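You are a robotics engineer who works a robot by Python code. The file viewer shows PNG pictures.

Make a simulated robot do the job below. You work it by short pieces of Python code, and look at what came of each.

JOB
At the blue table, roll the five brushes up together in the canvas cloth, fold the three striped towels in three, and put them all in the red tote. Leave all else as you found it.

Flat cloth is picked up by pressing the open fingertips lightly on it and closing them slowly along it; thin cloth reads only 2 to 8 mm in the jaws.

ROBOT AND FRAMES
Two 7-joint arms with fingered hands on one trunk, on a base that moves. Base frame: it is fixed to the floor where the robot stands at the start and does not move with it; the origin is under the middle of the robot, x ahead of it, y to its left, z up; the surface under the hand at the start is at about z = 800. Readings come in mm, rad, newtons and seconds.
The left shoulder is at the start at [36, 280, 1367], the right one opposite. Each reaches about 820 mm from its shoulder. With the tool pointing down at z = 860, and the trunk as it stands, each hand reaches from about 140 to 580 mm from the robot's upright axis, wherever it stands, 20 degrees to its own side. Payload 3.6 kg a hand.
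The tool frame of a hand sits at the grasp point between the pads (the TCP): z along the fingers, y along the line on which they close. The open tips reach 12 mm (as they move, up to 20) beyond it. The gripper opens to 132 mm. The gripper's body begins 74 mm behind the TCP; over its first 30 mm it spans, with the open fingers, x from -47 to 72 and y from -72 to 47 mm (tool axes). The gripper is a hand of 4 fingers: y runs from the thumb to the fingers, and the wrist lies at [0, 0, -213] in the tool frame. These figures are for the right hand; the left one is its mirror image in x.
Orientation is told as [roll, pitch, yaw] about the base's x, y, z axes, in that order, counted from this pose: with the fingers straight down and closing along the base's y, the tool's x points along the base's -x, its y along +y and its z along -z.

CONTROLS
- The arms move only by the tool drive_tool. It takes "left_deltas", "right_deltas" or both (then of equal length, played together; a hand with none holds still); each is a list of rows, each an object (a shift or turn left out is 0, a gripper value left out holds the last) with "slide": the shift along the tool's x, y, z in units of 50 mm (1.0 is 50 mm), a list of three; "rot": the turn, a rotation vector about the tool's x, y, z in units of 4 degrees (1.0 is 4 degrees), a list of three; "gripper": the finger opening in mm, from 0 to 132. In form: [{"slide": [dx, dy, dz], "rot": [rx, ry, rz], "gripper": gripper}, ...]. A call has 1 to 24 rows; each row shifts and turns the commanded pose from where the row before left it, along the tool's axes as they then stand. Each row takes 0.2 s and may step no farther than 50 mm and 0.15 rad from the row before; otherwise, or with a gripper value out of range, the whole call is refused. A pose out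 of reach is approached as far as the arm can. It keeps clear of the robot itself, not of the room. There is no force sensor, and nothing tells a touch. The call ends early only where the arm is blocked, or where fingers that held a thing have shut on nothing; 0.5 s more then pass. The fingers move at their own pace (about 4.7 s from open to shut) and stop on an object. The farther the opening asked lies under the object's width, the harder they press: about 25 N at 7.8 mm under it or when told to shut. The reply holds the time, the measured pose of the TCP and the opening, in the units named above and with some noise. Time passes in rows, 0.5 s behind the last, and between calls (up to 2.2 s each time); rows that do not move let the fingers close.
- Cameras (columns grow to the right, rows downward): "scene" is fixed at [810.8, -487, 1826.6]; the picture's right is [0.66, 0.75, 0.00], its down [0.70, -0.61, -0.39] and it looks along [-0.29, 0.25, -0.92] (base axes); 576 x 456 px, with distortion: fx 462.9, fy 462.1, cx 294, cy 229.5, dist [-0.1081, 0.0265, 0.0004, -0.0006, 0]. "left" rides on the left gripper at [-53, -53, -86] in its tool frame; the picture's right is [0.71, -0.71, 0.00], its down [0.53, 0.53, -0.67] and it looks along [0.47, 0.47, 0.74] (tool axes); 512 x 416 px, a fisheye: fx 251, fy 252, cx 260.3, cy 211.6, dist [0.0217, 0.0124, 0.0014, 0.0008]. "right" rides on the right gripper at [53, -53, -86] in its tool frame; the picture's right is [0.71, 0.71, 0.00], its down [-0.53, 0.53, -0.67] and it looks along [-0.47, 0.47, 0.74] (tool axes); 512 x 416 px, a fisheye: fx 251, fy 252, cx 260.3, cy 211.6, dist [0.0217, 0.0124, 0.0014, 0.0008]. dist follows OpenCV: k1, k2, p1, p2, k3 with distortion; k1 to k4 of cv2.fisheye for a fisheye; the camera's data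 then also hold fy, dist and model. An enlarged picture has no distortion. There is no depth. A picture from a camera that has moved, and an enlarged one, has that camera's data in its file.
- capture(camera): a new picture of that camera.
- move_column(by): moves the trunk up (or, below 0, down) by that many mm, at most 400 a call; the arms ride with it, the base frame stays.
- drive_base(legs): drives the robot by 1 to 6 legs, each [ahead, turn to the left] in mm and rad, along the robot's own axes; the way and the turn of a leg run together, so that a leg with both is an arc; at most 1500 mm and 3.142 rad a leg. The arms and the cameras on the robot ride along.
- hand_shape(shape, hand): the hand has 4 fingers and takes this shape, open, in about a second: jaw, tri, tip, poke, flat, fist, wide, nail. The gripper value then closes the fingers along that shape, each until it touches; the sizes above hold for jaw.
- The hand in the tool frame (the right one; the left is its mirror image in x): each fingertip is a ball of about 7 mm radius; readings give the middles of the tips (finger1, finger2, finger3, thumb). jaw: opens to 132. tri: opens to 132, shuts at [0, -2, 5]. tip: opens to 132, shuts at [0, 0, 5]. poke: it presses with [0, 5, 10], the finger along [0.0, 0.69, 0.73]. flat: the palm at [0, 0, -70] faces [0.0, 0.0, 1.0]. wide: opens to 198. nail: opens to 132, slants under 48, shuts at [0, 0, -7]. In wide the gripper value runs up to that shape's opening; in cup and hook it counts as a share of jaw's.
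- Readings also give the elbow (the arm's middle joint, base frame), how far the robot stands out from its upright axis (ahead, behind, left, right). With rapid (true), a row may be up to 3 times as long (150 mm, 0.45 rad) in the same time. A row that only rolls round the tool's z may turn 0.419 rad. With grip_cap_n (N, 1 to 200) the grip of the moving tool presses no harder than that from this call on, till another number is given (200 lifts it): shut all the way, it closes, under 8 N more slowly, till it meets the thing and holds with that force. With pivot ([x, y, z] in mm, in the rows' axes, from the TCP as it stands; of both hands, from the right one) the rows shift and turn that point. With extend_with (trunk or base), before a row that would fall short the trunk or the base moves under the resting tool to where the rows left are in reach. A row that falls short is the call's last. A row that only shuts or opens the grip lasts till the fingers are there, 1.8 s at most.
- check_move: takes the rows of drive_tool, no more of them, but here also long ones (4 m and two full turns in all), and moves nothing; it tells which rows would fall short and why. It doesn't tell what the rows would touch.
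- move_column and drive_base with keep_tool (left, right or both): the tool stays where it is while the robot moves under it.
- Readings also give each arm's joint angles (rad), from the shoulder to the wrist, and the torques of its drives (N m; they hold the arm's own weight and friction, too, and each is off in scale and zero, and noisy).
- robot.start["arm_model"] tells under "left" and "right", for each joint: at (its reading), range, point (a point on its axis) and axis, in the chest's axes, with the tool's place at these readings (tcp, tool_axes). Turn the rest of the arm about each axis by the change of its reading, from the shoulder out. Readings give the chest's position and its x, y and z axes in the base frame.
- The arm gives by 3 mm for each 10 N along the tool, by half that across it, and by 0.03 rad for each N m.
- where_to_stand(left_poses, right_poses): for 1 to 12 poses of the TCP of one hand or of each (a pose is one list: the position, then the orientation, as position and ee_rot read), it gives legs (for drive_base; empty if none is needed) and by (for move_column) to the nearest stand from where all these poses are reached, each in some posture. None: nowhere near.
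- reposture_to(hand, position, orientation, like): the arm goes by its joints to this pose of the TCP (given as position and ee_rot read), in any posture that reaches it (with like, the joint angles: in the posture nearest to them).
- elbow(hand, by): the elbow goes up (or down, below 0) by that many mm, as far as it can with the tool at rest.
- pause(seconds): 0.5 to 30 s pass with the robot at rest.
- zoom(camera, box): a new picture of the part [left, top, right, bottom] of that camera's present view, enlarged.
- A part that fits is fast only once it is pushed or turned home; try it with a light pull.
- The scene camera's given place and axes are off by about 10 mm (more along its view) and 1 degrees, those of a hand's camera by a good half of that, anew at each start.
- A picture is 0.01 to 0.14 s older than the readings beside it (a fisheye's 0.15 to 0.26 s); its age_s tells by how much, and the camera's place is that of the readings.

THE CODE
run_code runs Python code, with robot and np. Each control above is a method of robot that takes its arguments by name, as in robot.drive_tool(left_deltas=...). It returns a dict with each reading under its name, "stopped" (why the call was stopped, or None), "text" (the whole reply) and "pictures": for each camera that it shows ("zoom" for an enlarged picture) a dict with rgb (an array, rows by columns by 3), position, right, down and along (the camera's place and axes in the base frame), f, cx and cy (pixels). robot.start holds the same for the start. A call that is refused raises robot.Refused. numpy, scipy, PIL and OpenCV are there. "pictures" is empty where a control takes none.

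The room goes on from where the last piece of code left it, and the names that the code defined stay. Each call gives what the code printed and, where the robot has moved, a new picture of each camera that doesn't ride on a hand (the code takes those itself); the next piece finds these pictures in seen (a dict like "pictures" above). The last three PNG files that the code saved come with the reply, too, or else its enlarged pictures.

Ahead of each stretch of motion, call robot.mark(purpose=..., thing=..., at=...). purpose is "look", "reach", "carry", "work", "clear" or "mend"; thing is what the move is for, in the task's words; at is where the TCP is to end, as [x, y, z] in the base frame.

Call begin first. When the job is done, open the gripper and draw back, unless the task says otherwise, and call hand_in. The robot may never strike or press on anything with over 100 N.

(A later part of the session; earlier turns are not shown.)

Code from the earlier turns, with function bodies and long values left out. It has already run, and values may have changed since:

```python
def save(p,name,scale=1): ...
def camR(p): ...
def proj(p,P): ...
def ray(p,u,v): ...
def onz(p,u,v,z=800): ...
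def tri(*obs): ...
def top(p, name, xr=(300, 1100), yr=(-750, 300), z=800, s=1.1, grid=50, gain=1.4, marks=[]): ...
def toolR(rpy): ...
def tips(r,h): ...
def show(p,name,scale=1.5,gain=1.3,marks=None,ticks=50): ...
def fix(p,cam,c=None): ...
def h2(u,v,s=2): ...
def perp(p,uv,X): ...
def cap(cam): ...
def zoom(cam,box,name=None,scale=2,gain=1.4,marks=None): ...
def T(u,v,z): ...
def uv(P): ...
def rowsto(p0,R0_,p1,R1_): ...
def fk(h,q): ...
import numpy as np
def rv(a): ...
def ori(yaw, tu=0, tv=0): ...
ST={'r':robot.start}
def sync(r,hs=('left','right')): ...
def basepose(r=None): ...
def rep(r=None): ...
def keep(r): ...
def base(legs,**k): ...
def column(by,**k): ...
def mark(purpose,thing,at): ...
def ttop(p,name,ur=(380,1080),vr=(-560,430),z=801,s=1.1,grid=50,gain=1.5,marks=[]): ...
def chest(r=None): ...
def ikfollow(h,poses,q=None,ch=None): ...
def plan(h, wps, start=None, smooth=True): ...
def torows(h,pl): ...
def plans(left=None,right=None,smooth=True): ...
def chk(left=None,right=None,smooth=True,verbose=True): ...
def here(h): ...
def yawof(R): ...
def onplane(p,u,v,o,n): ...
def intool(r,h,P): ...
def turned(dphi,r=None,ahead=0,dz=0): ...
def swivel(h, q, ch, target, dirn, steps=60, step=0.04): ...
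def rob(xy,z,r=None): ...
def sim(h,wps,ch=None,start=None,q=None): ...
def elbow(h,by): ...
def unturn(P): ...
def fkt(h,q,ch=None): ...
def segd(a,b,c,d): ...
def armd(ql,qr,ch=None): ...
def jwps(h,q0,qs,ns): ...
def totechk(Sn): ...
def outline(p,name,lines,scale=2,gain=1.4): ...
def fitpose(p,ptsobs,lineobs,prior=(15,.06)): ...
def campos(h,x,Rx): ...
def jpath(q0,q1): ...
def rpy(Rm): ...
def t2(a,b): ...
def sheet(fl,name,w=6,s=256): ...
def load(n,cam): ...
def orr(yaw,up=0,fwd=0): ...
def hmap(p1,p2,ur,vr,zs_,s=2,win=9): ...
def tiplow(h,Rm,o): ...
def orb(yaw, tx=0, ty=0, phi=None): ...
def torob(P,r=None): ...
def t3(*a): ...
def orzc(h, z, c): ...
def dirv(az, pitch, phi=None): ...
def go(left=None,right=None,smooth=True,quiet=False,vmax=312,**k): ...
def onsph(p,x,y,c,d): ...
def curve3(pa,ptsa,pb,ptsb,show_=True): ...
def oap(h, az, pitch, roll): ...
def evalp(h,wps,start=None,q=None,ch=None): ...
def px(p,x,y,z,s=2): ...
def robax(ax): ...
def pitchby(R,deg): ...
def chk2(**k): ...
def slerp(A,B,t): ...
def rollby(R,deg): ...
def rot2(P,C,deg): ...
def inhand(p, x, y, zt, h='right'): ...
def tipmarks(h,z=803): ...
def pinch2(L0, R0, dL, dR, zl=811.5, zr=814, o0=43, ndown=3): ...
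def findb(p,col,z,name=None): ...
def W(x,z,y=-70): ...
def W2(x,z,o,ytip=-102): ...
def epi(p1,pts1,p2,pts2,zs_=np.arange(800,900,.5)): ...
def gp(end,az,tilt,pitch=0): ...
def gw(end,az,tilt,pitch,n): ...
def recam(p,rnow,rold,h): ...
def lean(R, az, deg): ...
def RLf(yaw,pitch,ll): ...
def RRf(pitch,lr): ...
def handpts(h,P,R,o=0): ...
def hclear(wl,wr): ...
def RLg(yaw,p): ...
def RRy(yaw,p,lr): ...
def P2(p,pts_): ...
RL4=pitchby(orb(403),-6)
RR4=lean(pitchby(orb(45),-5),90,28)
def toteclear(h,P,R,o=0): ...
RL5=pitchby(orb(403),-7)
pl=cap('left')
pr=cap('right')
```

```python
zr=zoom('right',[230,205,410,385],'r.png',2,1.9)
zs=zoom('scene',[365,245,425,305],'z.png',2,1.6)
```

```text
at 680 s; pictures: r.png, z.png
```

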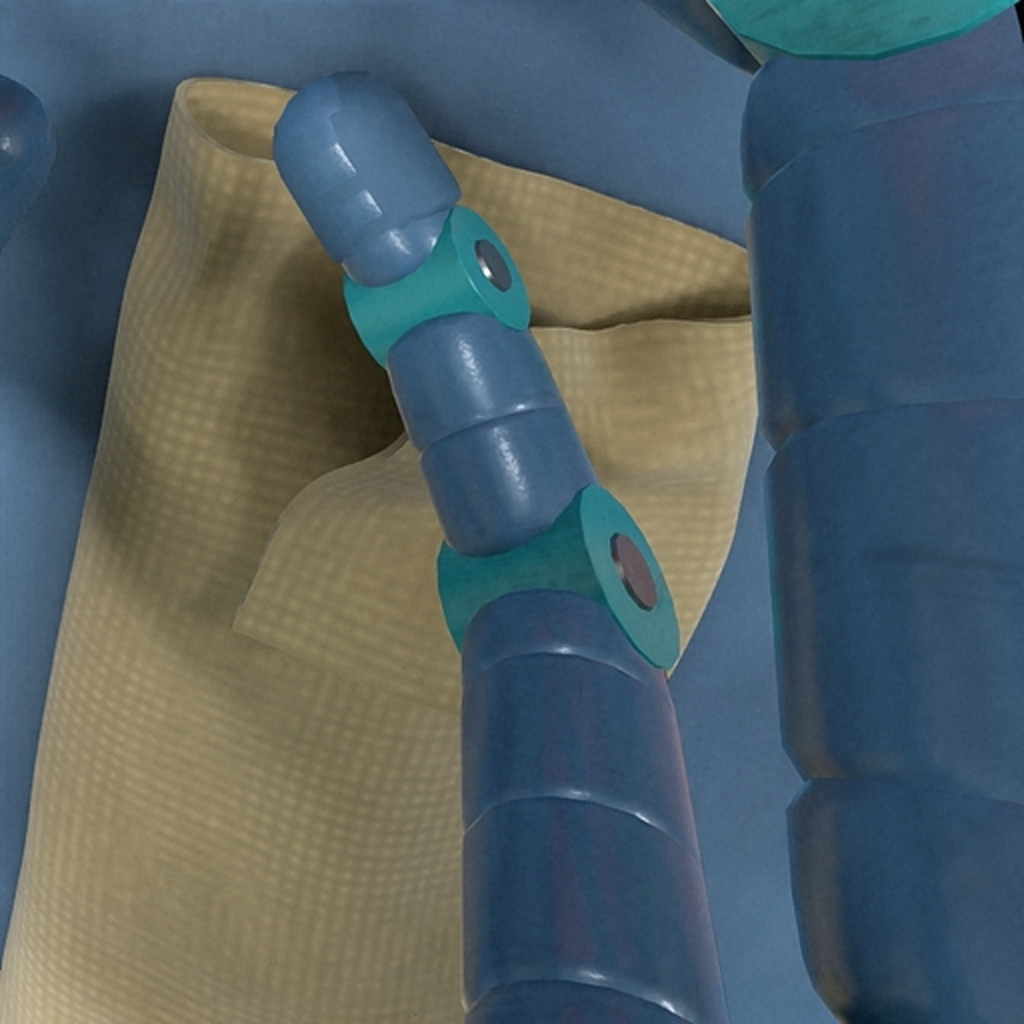

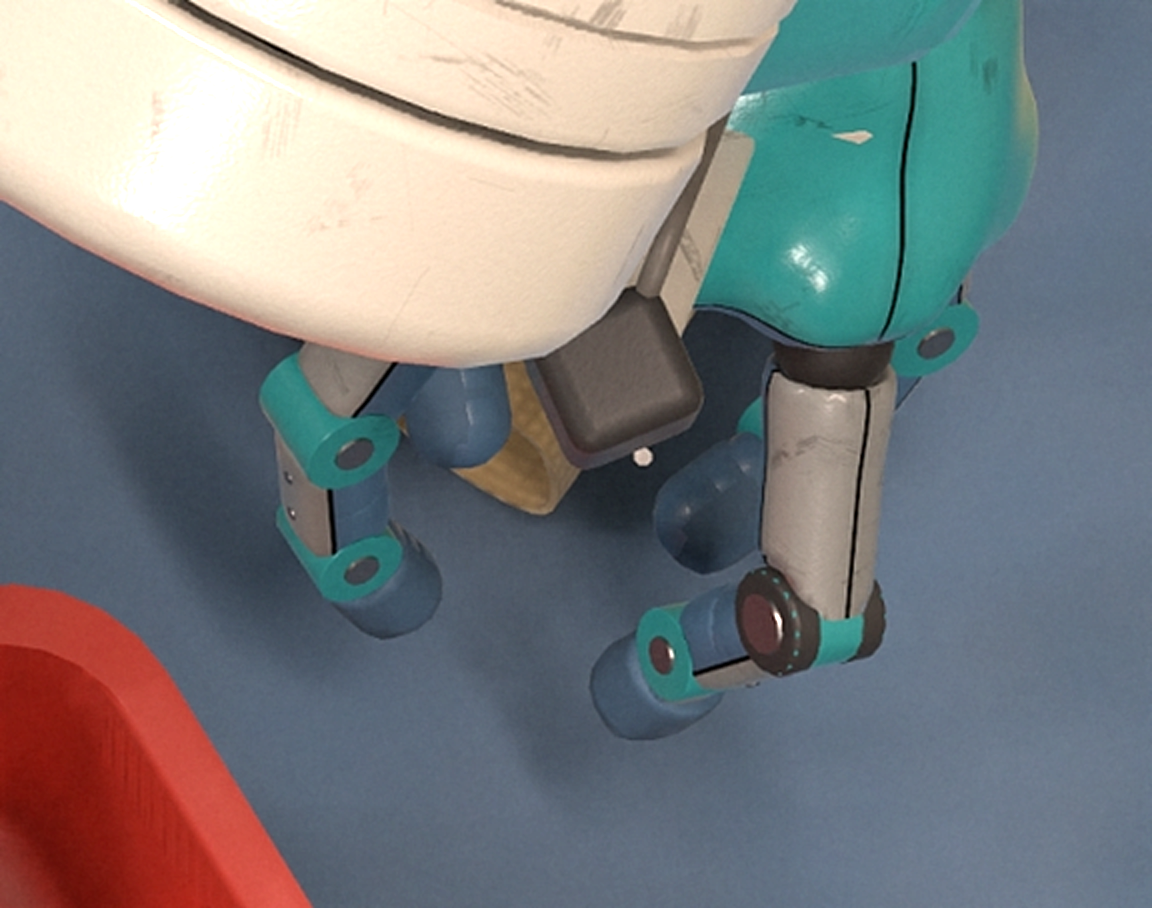

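```python
print('R',P2(zr,[(182,85,815),(270,160,815),(450,145,803),(745,245,803),(750,320,810),(535,328,810),(405,435,826),(300,490,828),(235,628,830),(455,705,828),(745,490,812),(670,675,812),(120,320,812),(40,740,812),(340,380,814),(660,480,814)]))
print('tri far end',torob(t3((zr,185,82),(zs,545,510))).round())
for ll in (14,18):
  Rr_=lean(pitchby(orb(40),-3),90,ll)
  for x,y,z in ((372,-155,832),(352,-150,830),(352,-150,822)):
    P_=rob((x,y),z);print(ll,x,toteclear('right',P_,Rr_,70),[torob(a_).round() for a_ in handpts('right',P_,Rr_,70)[0][5::4]])
```

```text
R [(422, -161), (409, -151), (383, -151), (340, -139), (341, -130), (370, -127), (390, -119), (403, -110), (410, -90), (379, -78), (337, -105), (343, -71), (429, -124), (439, -47), (397, -118), (351, -107)]
uv [722.  49. 796.] rob [ 422. -156.  796.] [0.8, 0.8]
tri far end [ 422. -156.  796.]
14 372 22 [array([ 340., -183.,  832.]), array([ 345., -125.,  818.]), array([ 404., -130.,  822.]), array([ 399., -187.,  836.])]
14 352 24 [array([ 320., -178.,  830.]), array([ 325., -120.,  816.]), array([ 384., -125.,  820.]), array([ 379., -182.,  834.])]
14 352 17 [array([ 320., -178.,  822.]), array([ 325., -120.,  808.]), array([ 384., -125.,  812.]), array([ 379., -182.,  826.])]
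18 372 28 [array([ 340., -183.,  834.]), array([ 345., -126.,  816.]), array([ 404., -130.,  821.]), array([ 399., -187.,  839.])]
18 352 30 [array([ 320., -178.,  832.]), array([ 325., -121.,  814.]), array([ 384., -125.,  819.]), array([ 379., -182.,  837.])]
18 352 24 [array([ 320., -178.,  824.]), array([ 325., -121.,  806.]), array([ 384., -125.,  811.]), array([ 379., -182.,  829.])]
at 680 s; pictures: none, as the robot has not moved
```

```python
Ra_=lean(pitchby(orb(40),4),90,14);Rb_=lean(pitchby(orb(40),-3),90,14)
wr=[(rob((385,-158),852),slerp(RR4,Ra_,.8),4,62),(rob((378,-154),831),Ra_,3,70),(rob((358,-150),830),Ra_,3,70)]
wl=[(rob((385,137),828),RL5,4),(None,None,3),(None,None,3)]
print(chk2(right=wr,left=wl),[toteclear('right',a_[0],a_[1],70) for a_ in wr])
mark('reach','canvas roll, right end',rob((358,-150),817))
r=go(left=wl,right=wr,smooth=False)
pr=cap('right');show(pr,'r.png',2,1.6,marks=tipmarks('right',806))
print([torob(t).round(1) for t in tips(ST['r'],'right')])
```

```text
['every row is in reach'] [24, 26, 22]
t 682.6 stopped None base [283.1 -49.8  32.9] chest [ 287.  -49. 1289.] out [480.0, 260.0, 340.0, 370.0]
  left [532.6 274.3 827.4] err [ 0.8 -0.2 -0.6] 0.008 open 0.0 elbow [233. 197. 988.] q [ 0.14 -0.12 -0.3   1.69 -0.11 -1.74  2.66]
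  right [667.1  19.3 829.5] err [ 2.   0.5 -0.5] 0.008 open 69.7 elbow [ 740. -112. 1245.] q [ 1.4   0.39 -2.05  1.58  1.46 -1.03 -0.73]
[array([ 328.4, -176.8,  833.9]), array([ 332.8, -121.4,  819. ]), array([ 391. , -126.4,  816.1]), array([ 387.2, -184.7,  830.2])]
at 683 s; pictures: scene, r.png
```

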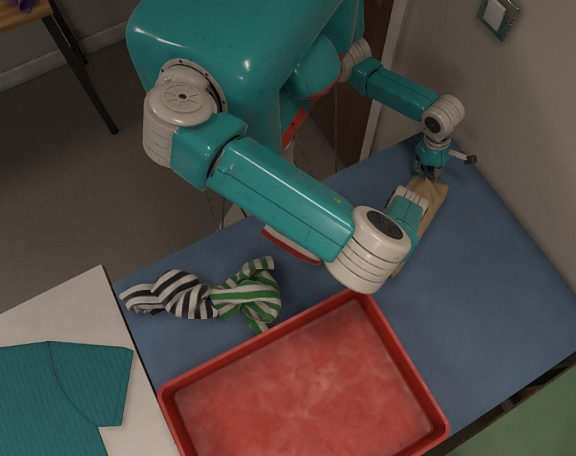

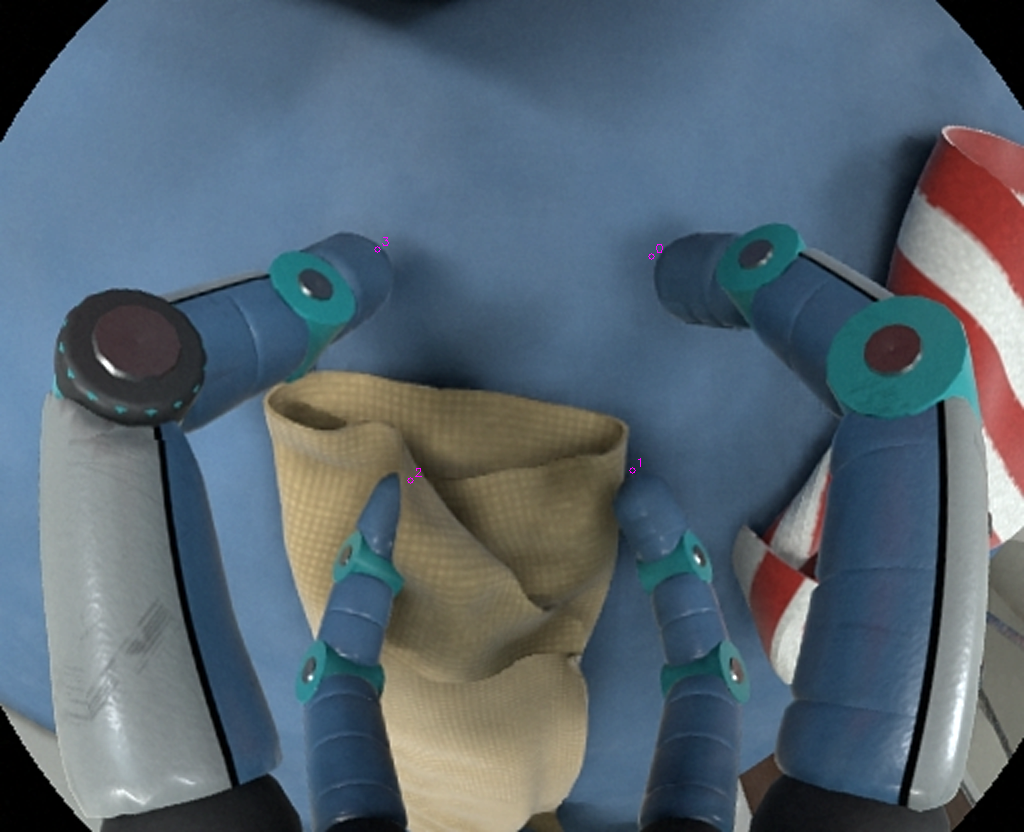

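```python
wr=[(rob((355,-147.5),822),Rb_,3,70),(rob((355,-147),821.6),Rb_,1,0),(rob((355,-143),816.8),Rb_,11,0),(None,None,1,0)]
wl=[(None,None,3),(None,None,1),(rob((383,121),828),RL5,11),(None,None,1)]
r=go(left=wl,right=wr,smooth=False,grip_cap_n=15)
pr=cap('right');show(pr,'r.png',2,1.6)
zr=zoom('right',[170,110,350,290],'z.png',2,1.9)
print([torob(t).round(1) for t in tips(ST['r'],'right')])
```

```text
t 688.7 stopped None base [283.1 -49.8  32.9] chest [ 286.  -50. 1289.] out [480.0, 260.0, 350.0, 360.0]
  left [539.  259.3 827.1] err [ 0.1 -0.6 -0.9] 0.006 open 0.0 elbow [238. 189. 990.] q [ 0.14 -0.15 -0.33  1.67 -0.13 -1.73  2.68]
  right [661.5  22.7 821.9] err [ 2.6 -0.4  5.1] 0.003 open 0.0 elbow [ 734. -102. 1242.] q [ 1.41  0.35 -2.09  1.65  1.27 -1.02 -0.53]
[array([ 356.3, -147.6,  814.4]), array([ 352.9, -142.4,  810.5]), array([ 362., -143.,  812.]), array([ 361.8, -151.7,  814.9])]
at 689 s; pictures: scene, r.png, z.png
```

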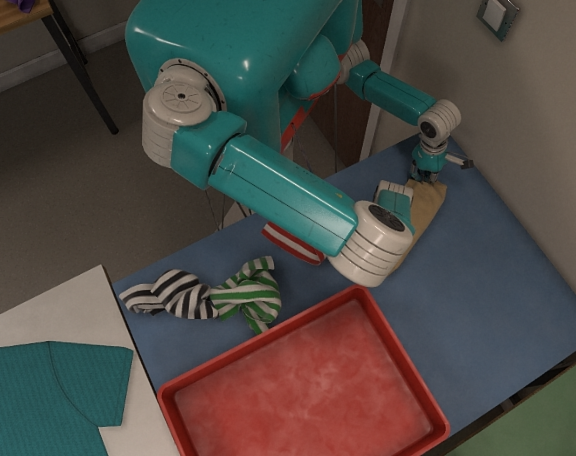

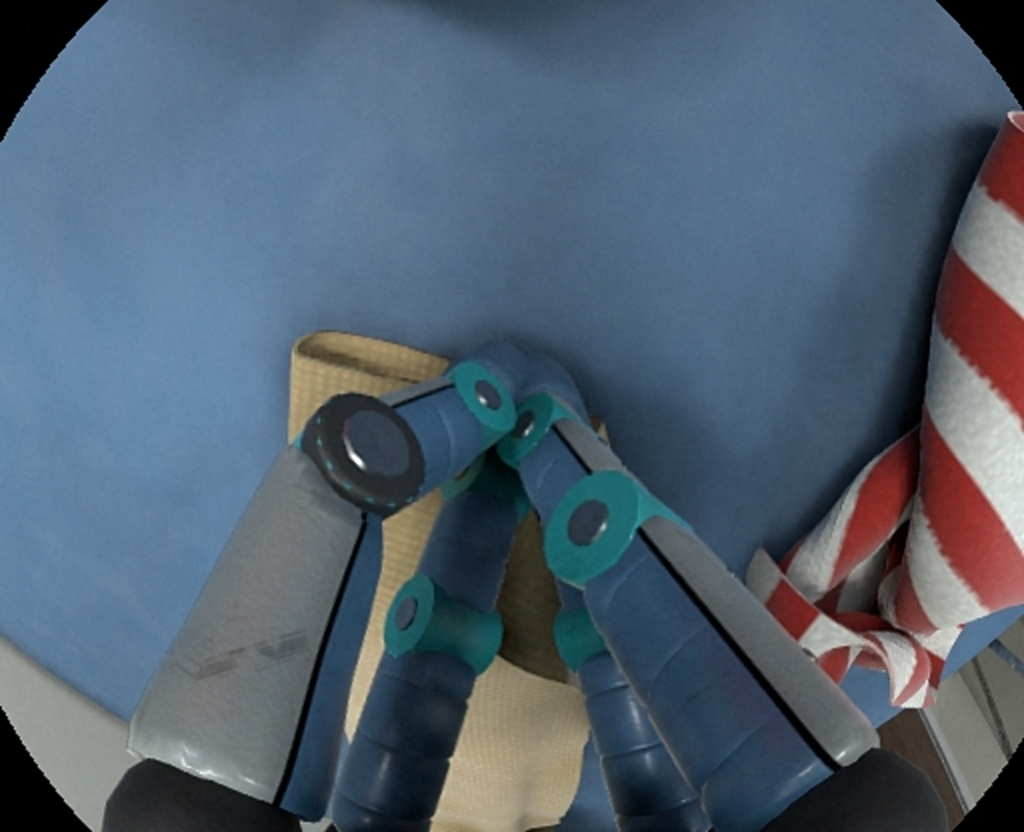

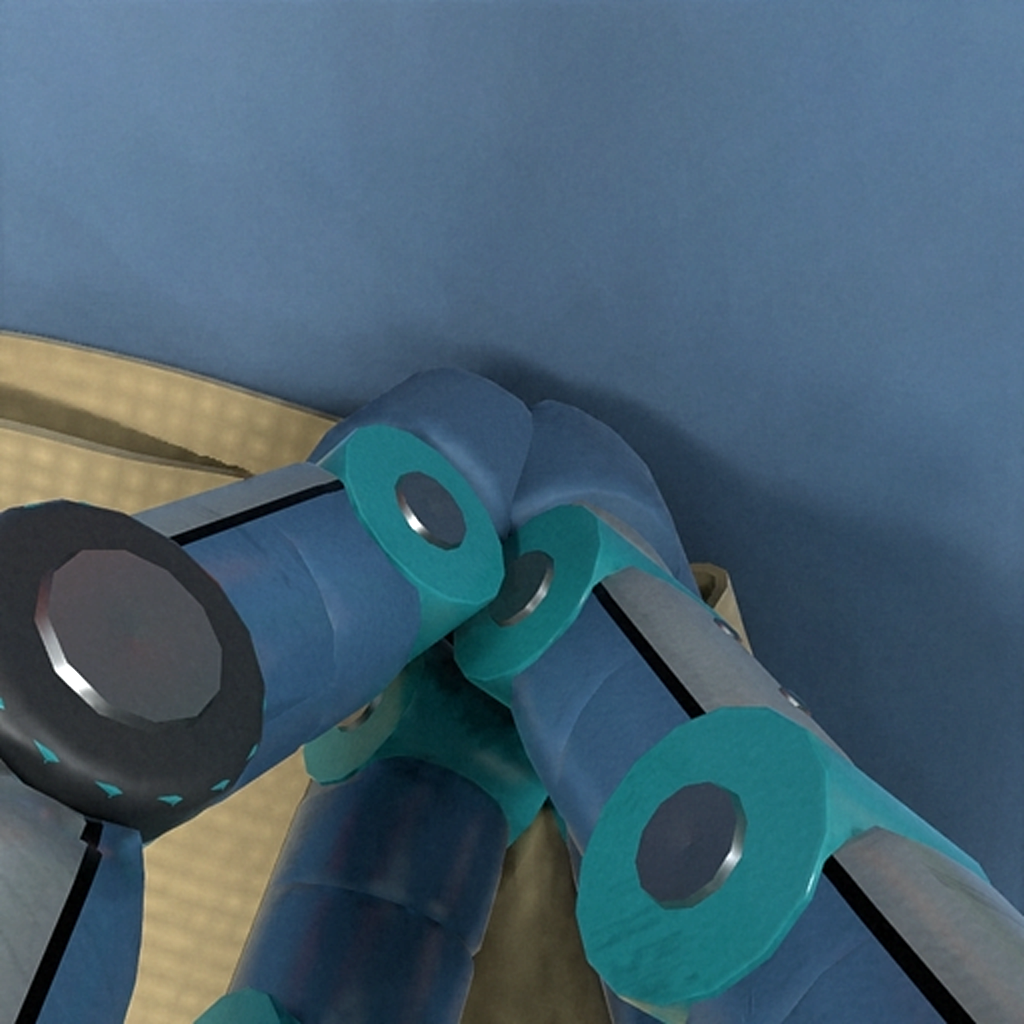

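```python
r=go(right=[(rob((356,-143),842),Rb_,4)])
pr=cap('right');show(pr,'r.png',2,1.6)
zr=zoom('right',[130,110,350,330],'z.png',2,1.9)
print([torob(t).round(1) for t in tips(ST['r'],'right')])
```

```text
t 693.0 stopped None base [283.1 -49.8  32.9] chest [ 287.  -49. 1289.] out [480.0, 260.0, 350.0, 360.0]
  left [539.7 259.9 827. ] err [ 0.8  0.  -1. ] 0.008 open 0.0 elbow [238. 189. 990.] q [ 0.14 -0.15 -0.33  1.67 -0.13 -1.73  2.68]
  right [660.9  23.9 842.1] err [1.2 0.3 0.1] 0.004 open 0.0 elbow [ 738. -102. 1261.] q [ 1.47  0.38 -2.09  1.71  1.3  -1.02 -0.52]
[array([ 356.4, -146.3,  834.6]), array([ 353. , -141. ,  830.8]), array([ 362.1, -141.6,  832.2]), array([ 362. , -150.3,  835.1])]
at 694 s; pictures: scene, r.png, z.png
```

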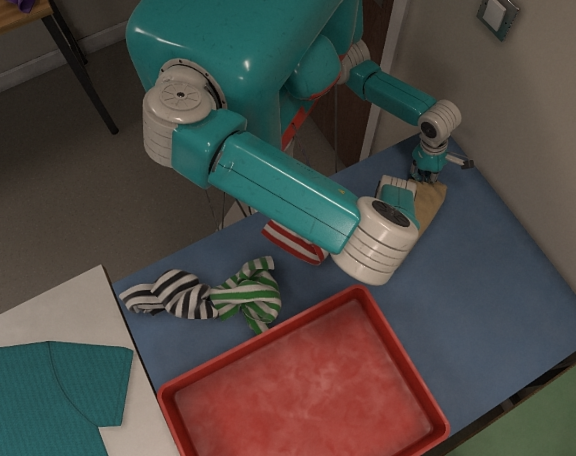

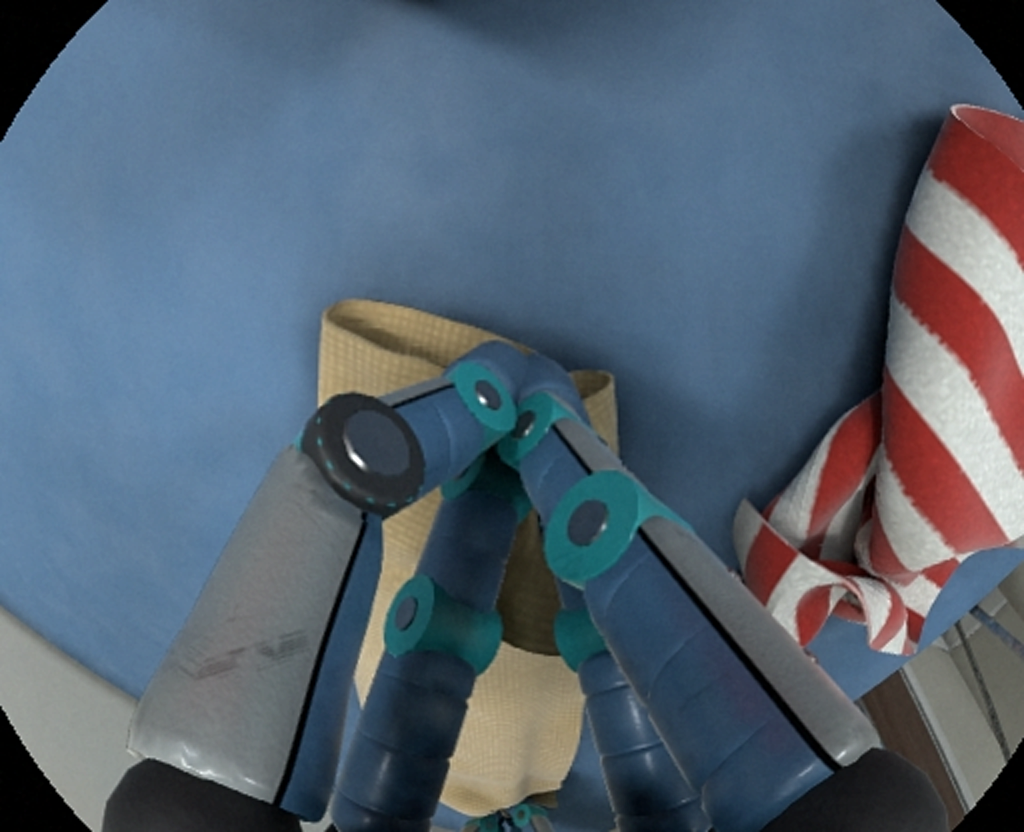

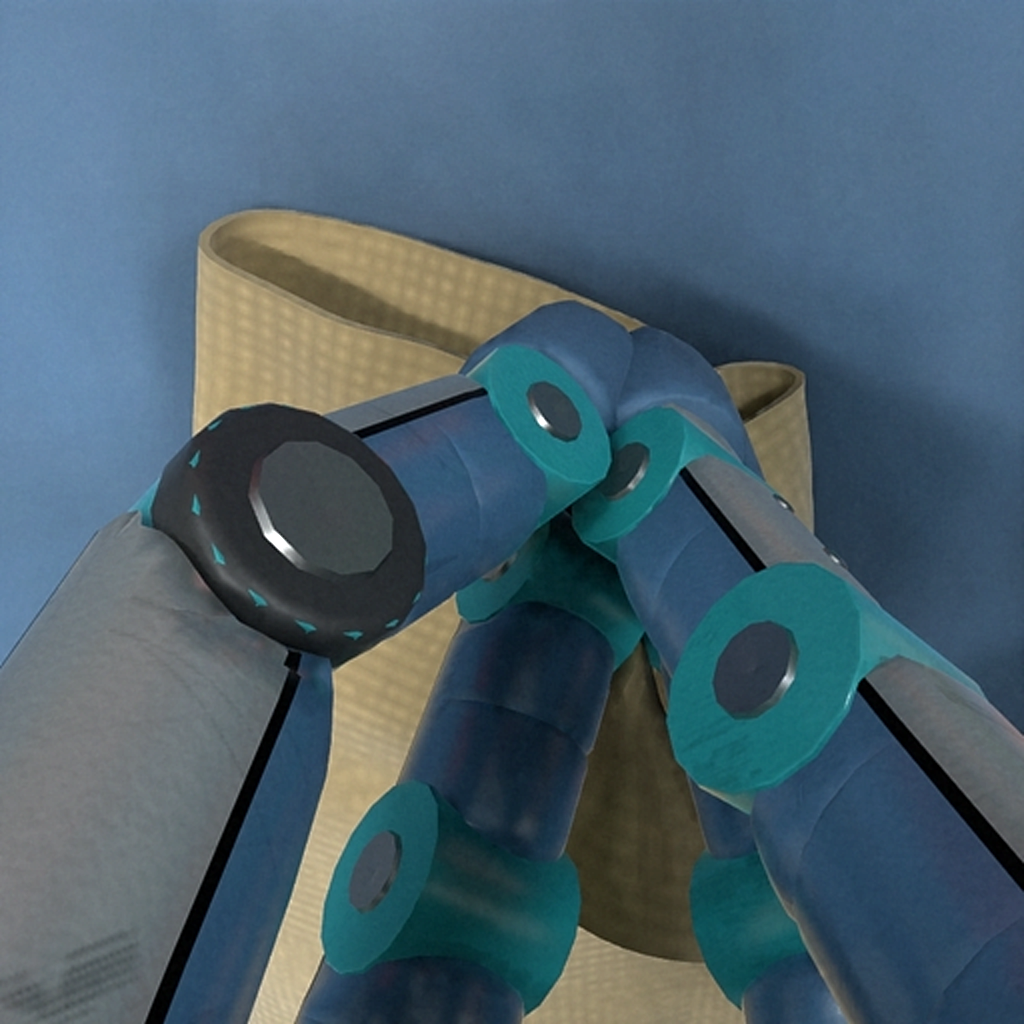

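```python
print(P2(pr,[(325,312,815),(400,305,803),(612,375,808),(618,440,810),(320,400,812),(580,730,812)]))
mark('mend','canvas roll, right end (grip all layers)',rob((355,-143),817))
wr=[(rob((352,-143),828),Rb_,3),(rob((352,-143),828),Rb_,1,22),(rob((356,-146),836),Rb_,3,45),(rob((358,-148),838),Rb_,4,66)]
r=go(right=wr,smooth=False)
pr=cap('right');show(pr,'r.png',2,1.6,marks=tipmarks('right',806))
print([torob(t).round(1) for t in tips(ST['r'],'right')])
```

```text
[(407, -162), (391, -159), (338, -139), (336, -121), (416, -137), (344, 34)]
t 697.2 stopped None base [283.1 -49.8  32.9] chest [ 287.  -49. 1289.] out [480.0, 260.0, 350.0, 360.0]
  left [539.7 259.9 826.9] err [ 0.8  0.  -1.1] 0.008 open 0.0 elbow [238. 189. 990.] q [ 0.14 -0.15 -0.33  1.67 -0.13 -1.73  2.68]
  right [665.   21.1 837.7] err [ 0.9  0.6 -0.3] 0.004 open 66.2 elbow [ 739. -105. 1258.] q [ 1.45  0.38 -2.09  1.7   1.29 -1.02 -0.52]
[array([ 329.9, -173.5,  837.4]), array([ 332.9, -119.5,  824.7]), array([ 390.3, -123.8,  828.7]), array([ 385.1, -178.7,  841.6])]
at 697 s; pictures: scene, r.png
```

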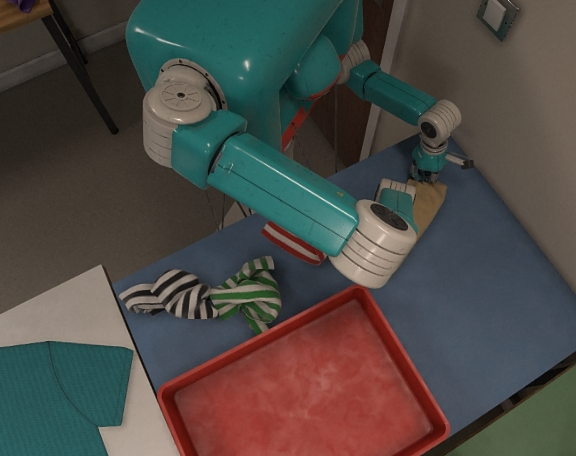

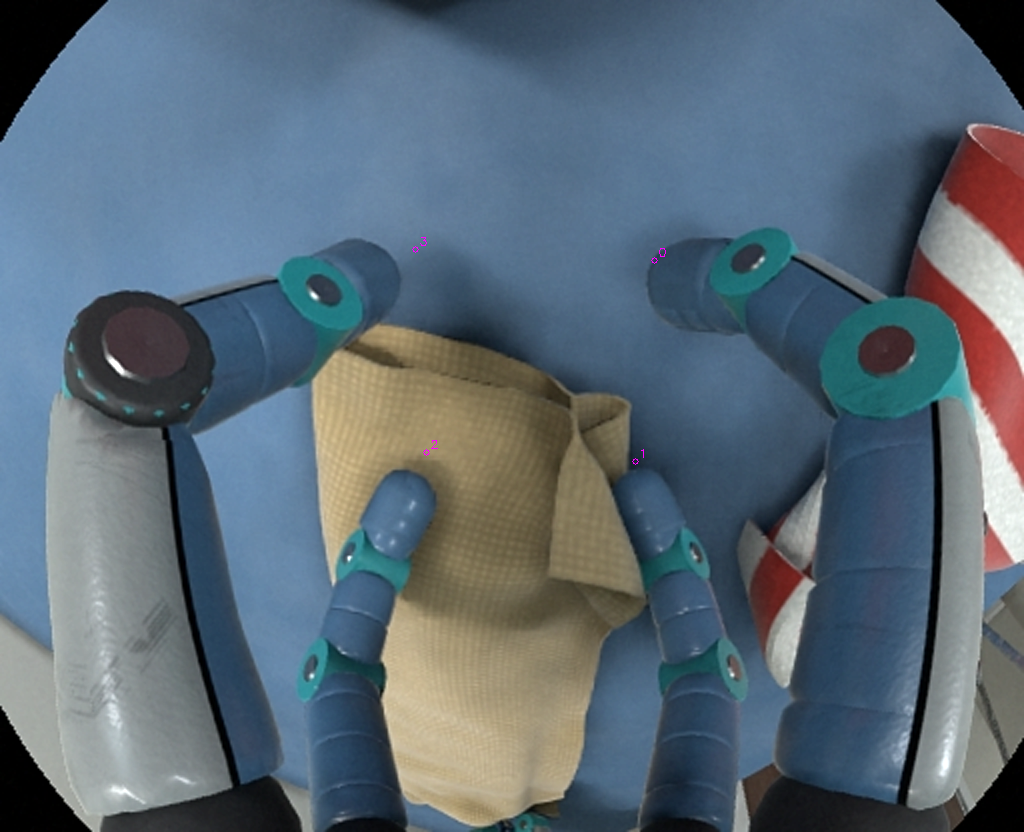

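```python
wr=[(rob((352,-148),830),Rb_,1,66),(rob((352,-148),821.5),Rb_,2,66)]
os_=np.linspace(66,6,12)[1:]
for o in os_:
    f=(66-o)/60;wr.append((rob((352.5,-148+17*f),821.5-4.5*f),Rb_,1,float(o)))
wr+=[(None,None,1,0)]
r=go(right=wr,smooth=False,grip_cap_n=15)
pr=cap('right');show(pr,'r.png',2,1.6)
zr=zoom('right',[130,110,350,330],'z.png',2,1.9)
print([torob(t).round(1) for t in tips(ST['r'],'right')])
```

```text
t 701.3 stopped None base [283.1 -49.8  32.9] chest [ 287.  -49. 1289.] out [480.0, 260.0, 350.0, 350.0]
  left [539.5 259.9 826.9] err [ 0.6 -0.  -1.1] 0.006 open 0.0 elbow [238. 189. 990.] q [ 0.14 -0.15 -0.33  1.67 -0.13 -1.73  2.68]
  right [651.3  32.6 818.9] err [1.1 0.8 1.9] 0.003 open 2.2 elbow [ 728.  -93. 1238.] q [ 1.41  0.32 -2.09  1.63  1.28 -1.02 -0.52]
[array([ 350.3, -135.7,  814.4]), array([ 349. , -127. ,  812.2]), array([ 361.4, -125.9,  812.6]), array([ 357.4, -135.1,  816.8])]
at 701 s; pictures: scene, r.png, z.png
```

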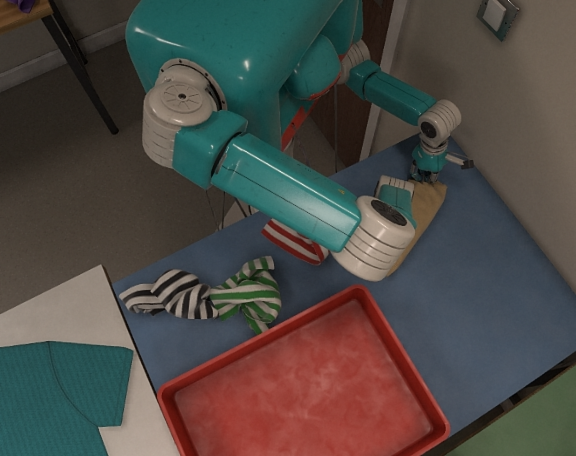

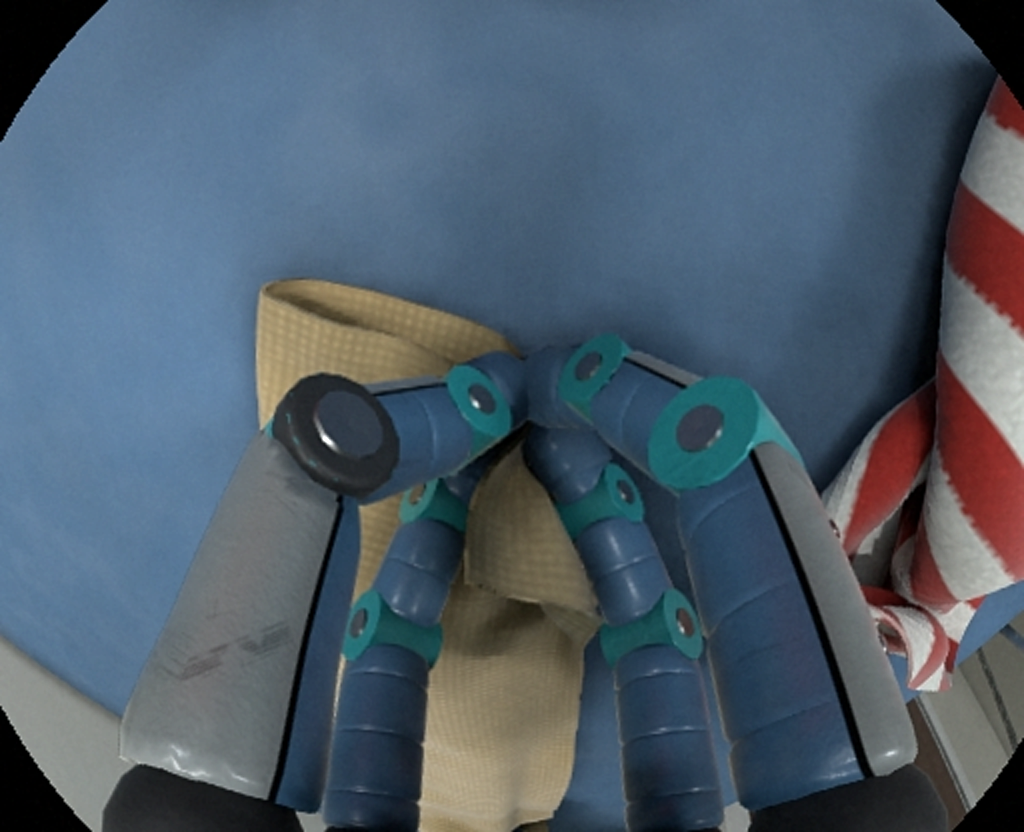

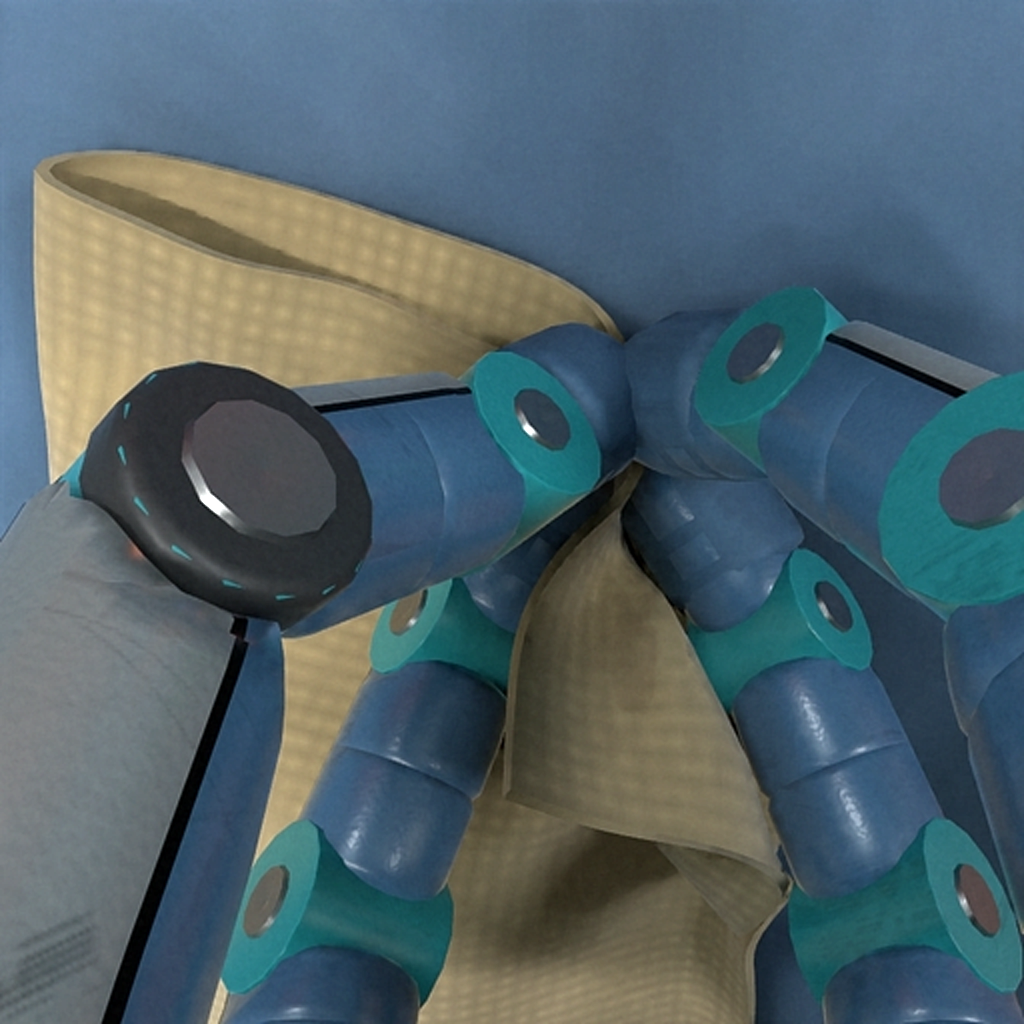

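```python
r=go(right=[(rob((356,-130),844),Rb_,4)],left=[(rob((383,122),840),RL5,4)],grip_cap_n=22)
pr=cap('right');show(pr,'r.png',2,1.6)
zr=zoom('right',[130,110,350,330],'z.png',2,1.9)
pl=cap('left');show(pl,'l.png',2,1.5)
print([torob(t).round(1) for t in tips(ST['r'],'right')])
```

```text
t 702.5 stopped None base [283.1 -49.8  32.9] chest [ 287.  -49. 1289.] out [480.0, 260.0, 350.0, 350.0]
  left [539.4 260.7 838.7] err [ 1.1 -0.  -1.3] 0.007 open 0.0 elbow [240. 188. 991.] q [ 0.15 -0.15 -0.32  1.7  -0.13 -1.77  2.67]
  right [653.4  34.9 844.5] err [0.9 0.4 0.5] 0.003 open 2.5 elbow [ 734.  -96. 1258.] q [ 1.46  0.35 -2.06  1.69  1.31 -1.05 -0.52]
[array([ 353.3, -135. ,  840. ]), array([ 352. , -126.2,  837.8]), array([ 364.3, -126.3,  839. ]), array([ 360.2, -133.2,  842.9])]
at 704 s; pictures: scene, r.png, z.png, l.png
```

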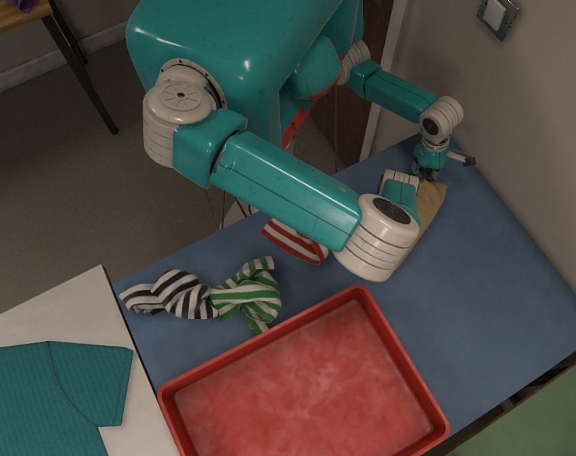

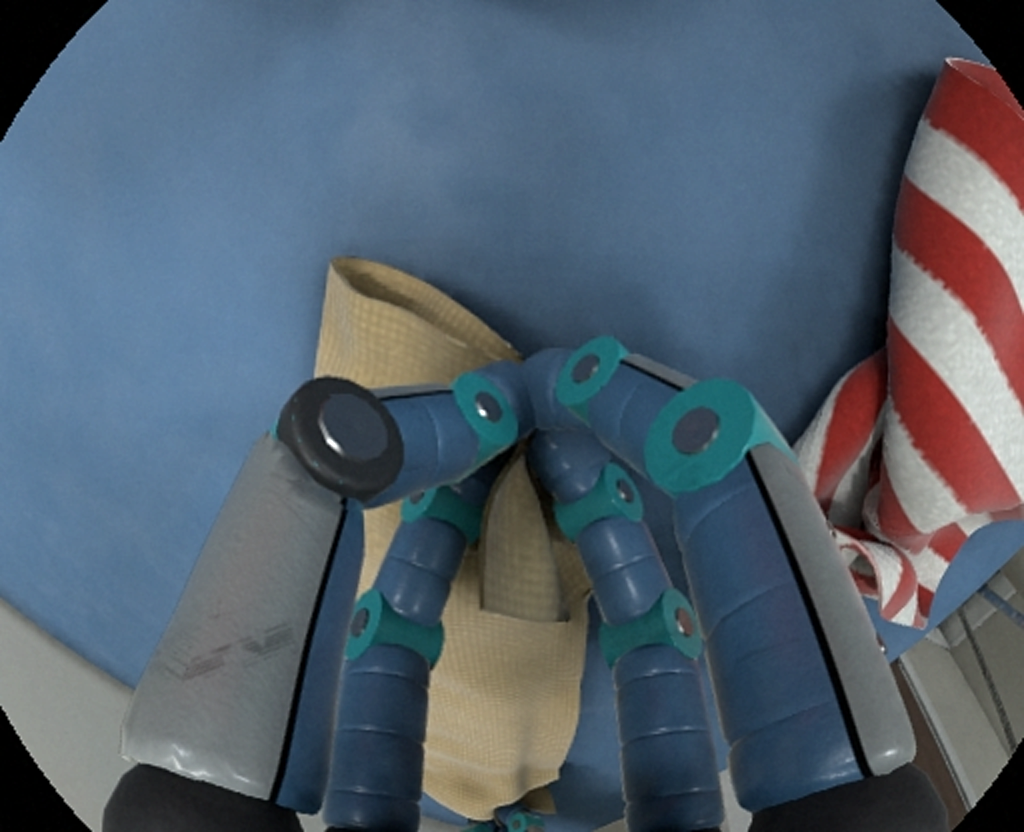

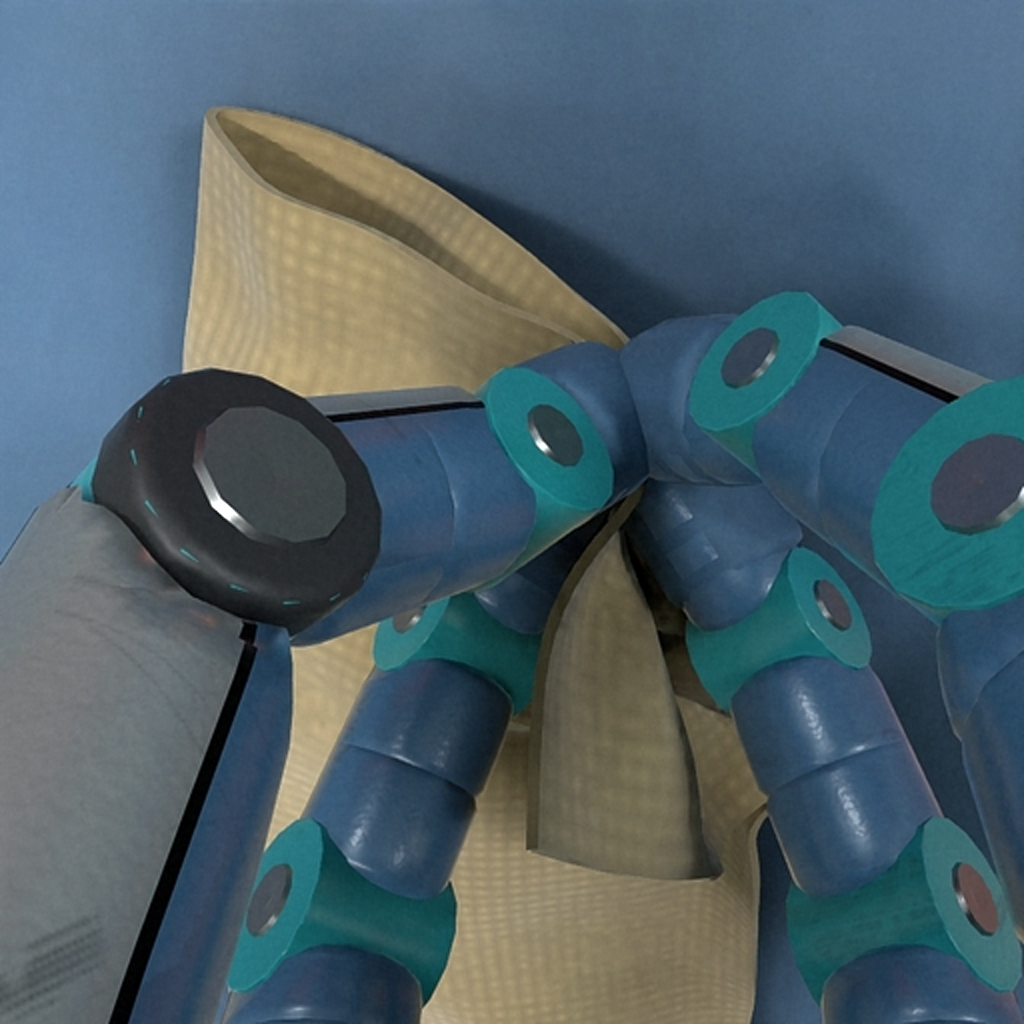

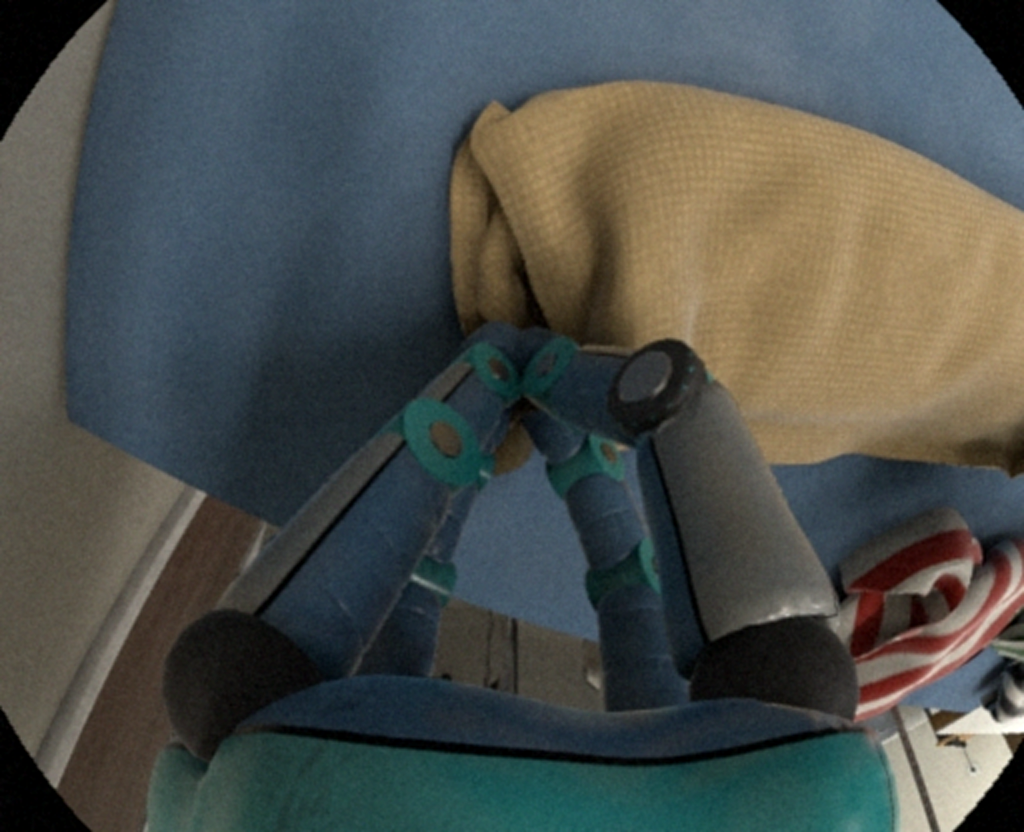

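```python
mark('carry','canvas roll (lift, brushes gather)',rob((392,-130),895))
Rb2=lean(pitchby(orb(40),-6),90,8)
wr=[(rob((370,-130),872),Rb_,4),(rob((392,-130),895),Rb2,4)]
wl=[(rob((394,122),864),RL5,4),(rob((410,122),884),pitchby(orb(402),-10),4)]
Q,E,err=evalp('left',wl);print(Q[-1].round(2),E[:,1].max(),err)
r=go(left=wl,right=wr)
pr=cap('right');show(pr,'r.png',2,1.6)
pl=cap('left');show(pl,'l.png',2,1.5)
zs=zoom('scene',[360,170,470,300],'z.png',2,1.4)
```

```text
[ 0.24 -0.15 -0.3   1.75 -0.14 -1.85  2.65] 200.86341395764933 0.054244767734920846
t 706.0 stopped None base [283.1 -49.8  32.9] chest [ 287.  -49. 1289.] out [500.0, 260.0, 350.0, 380.0]
  left [561.9 275.7 883.3] err [ 0.9  0.3 -0.7] 0.011 open 0.0 elbow [263. 202. 998.] q [ 0.24 -0.15 -0.3   1.75 -0.13 -1.85  2.65]
  right [683.9  54.8 895.5] err [1.1 0.7 0.5] 0.004 open 2.7 elbow [ 751. -120. 1302.] q [ 1.56  0.49 -2.01  1.78  1.32 -0.99 -0.57]
at 707 s; pictures: scene, r.png, l.png, z.png
```

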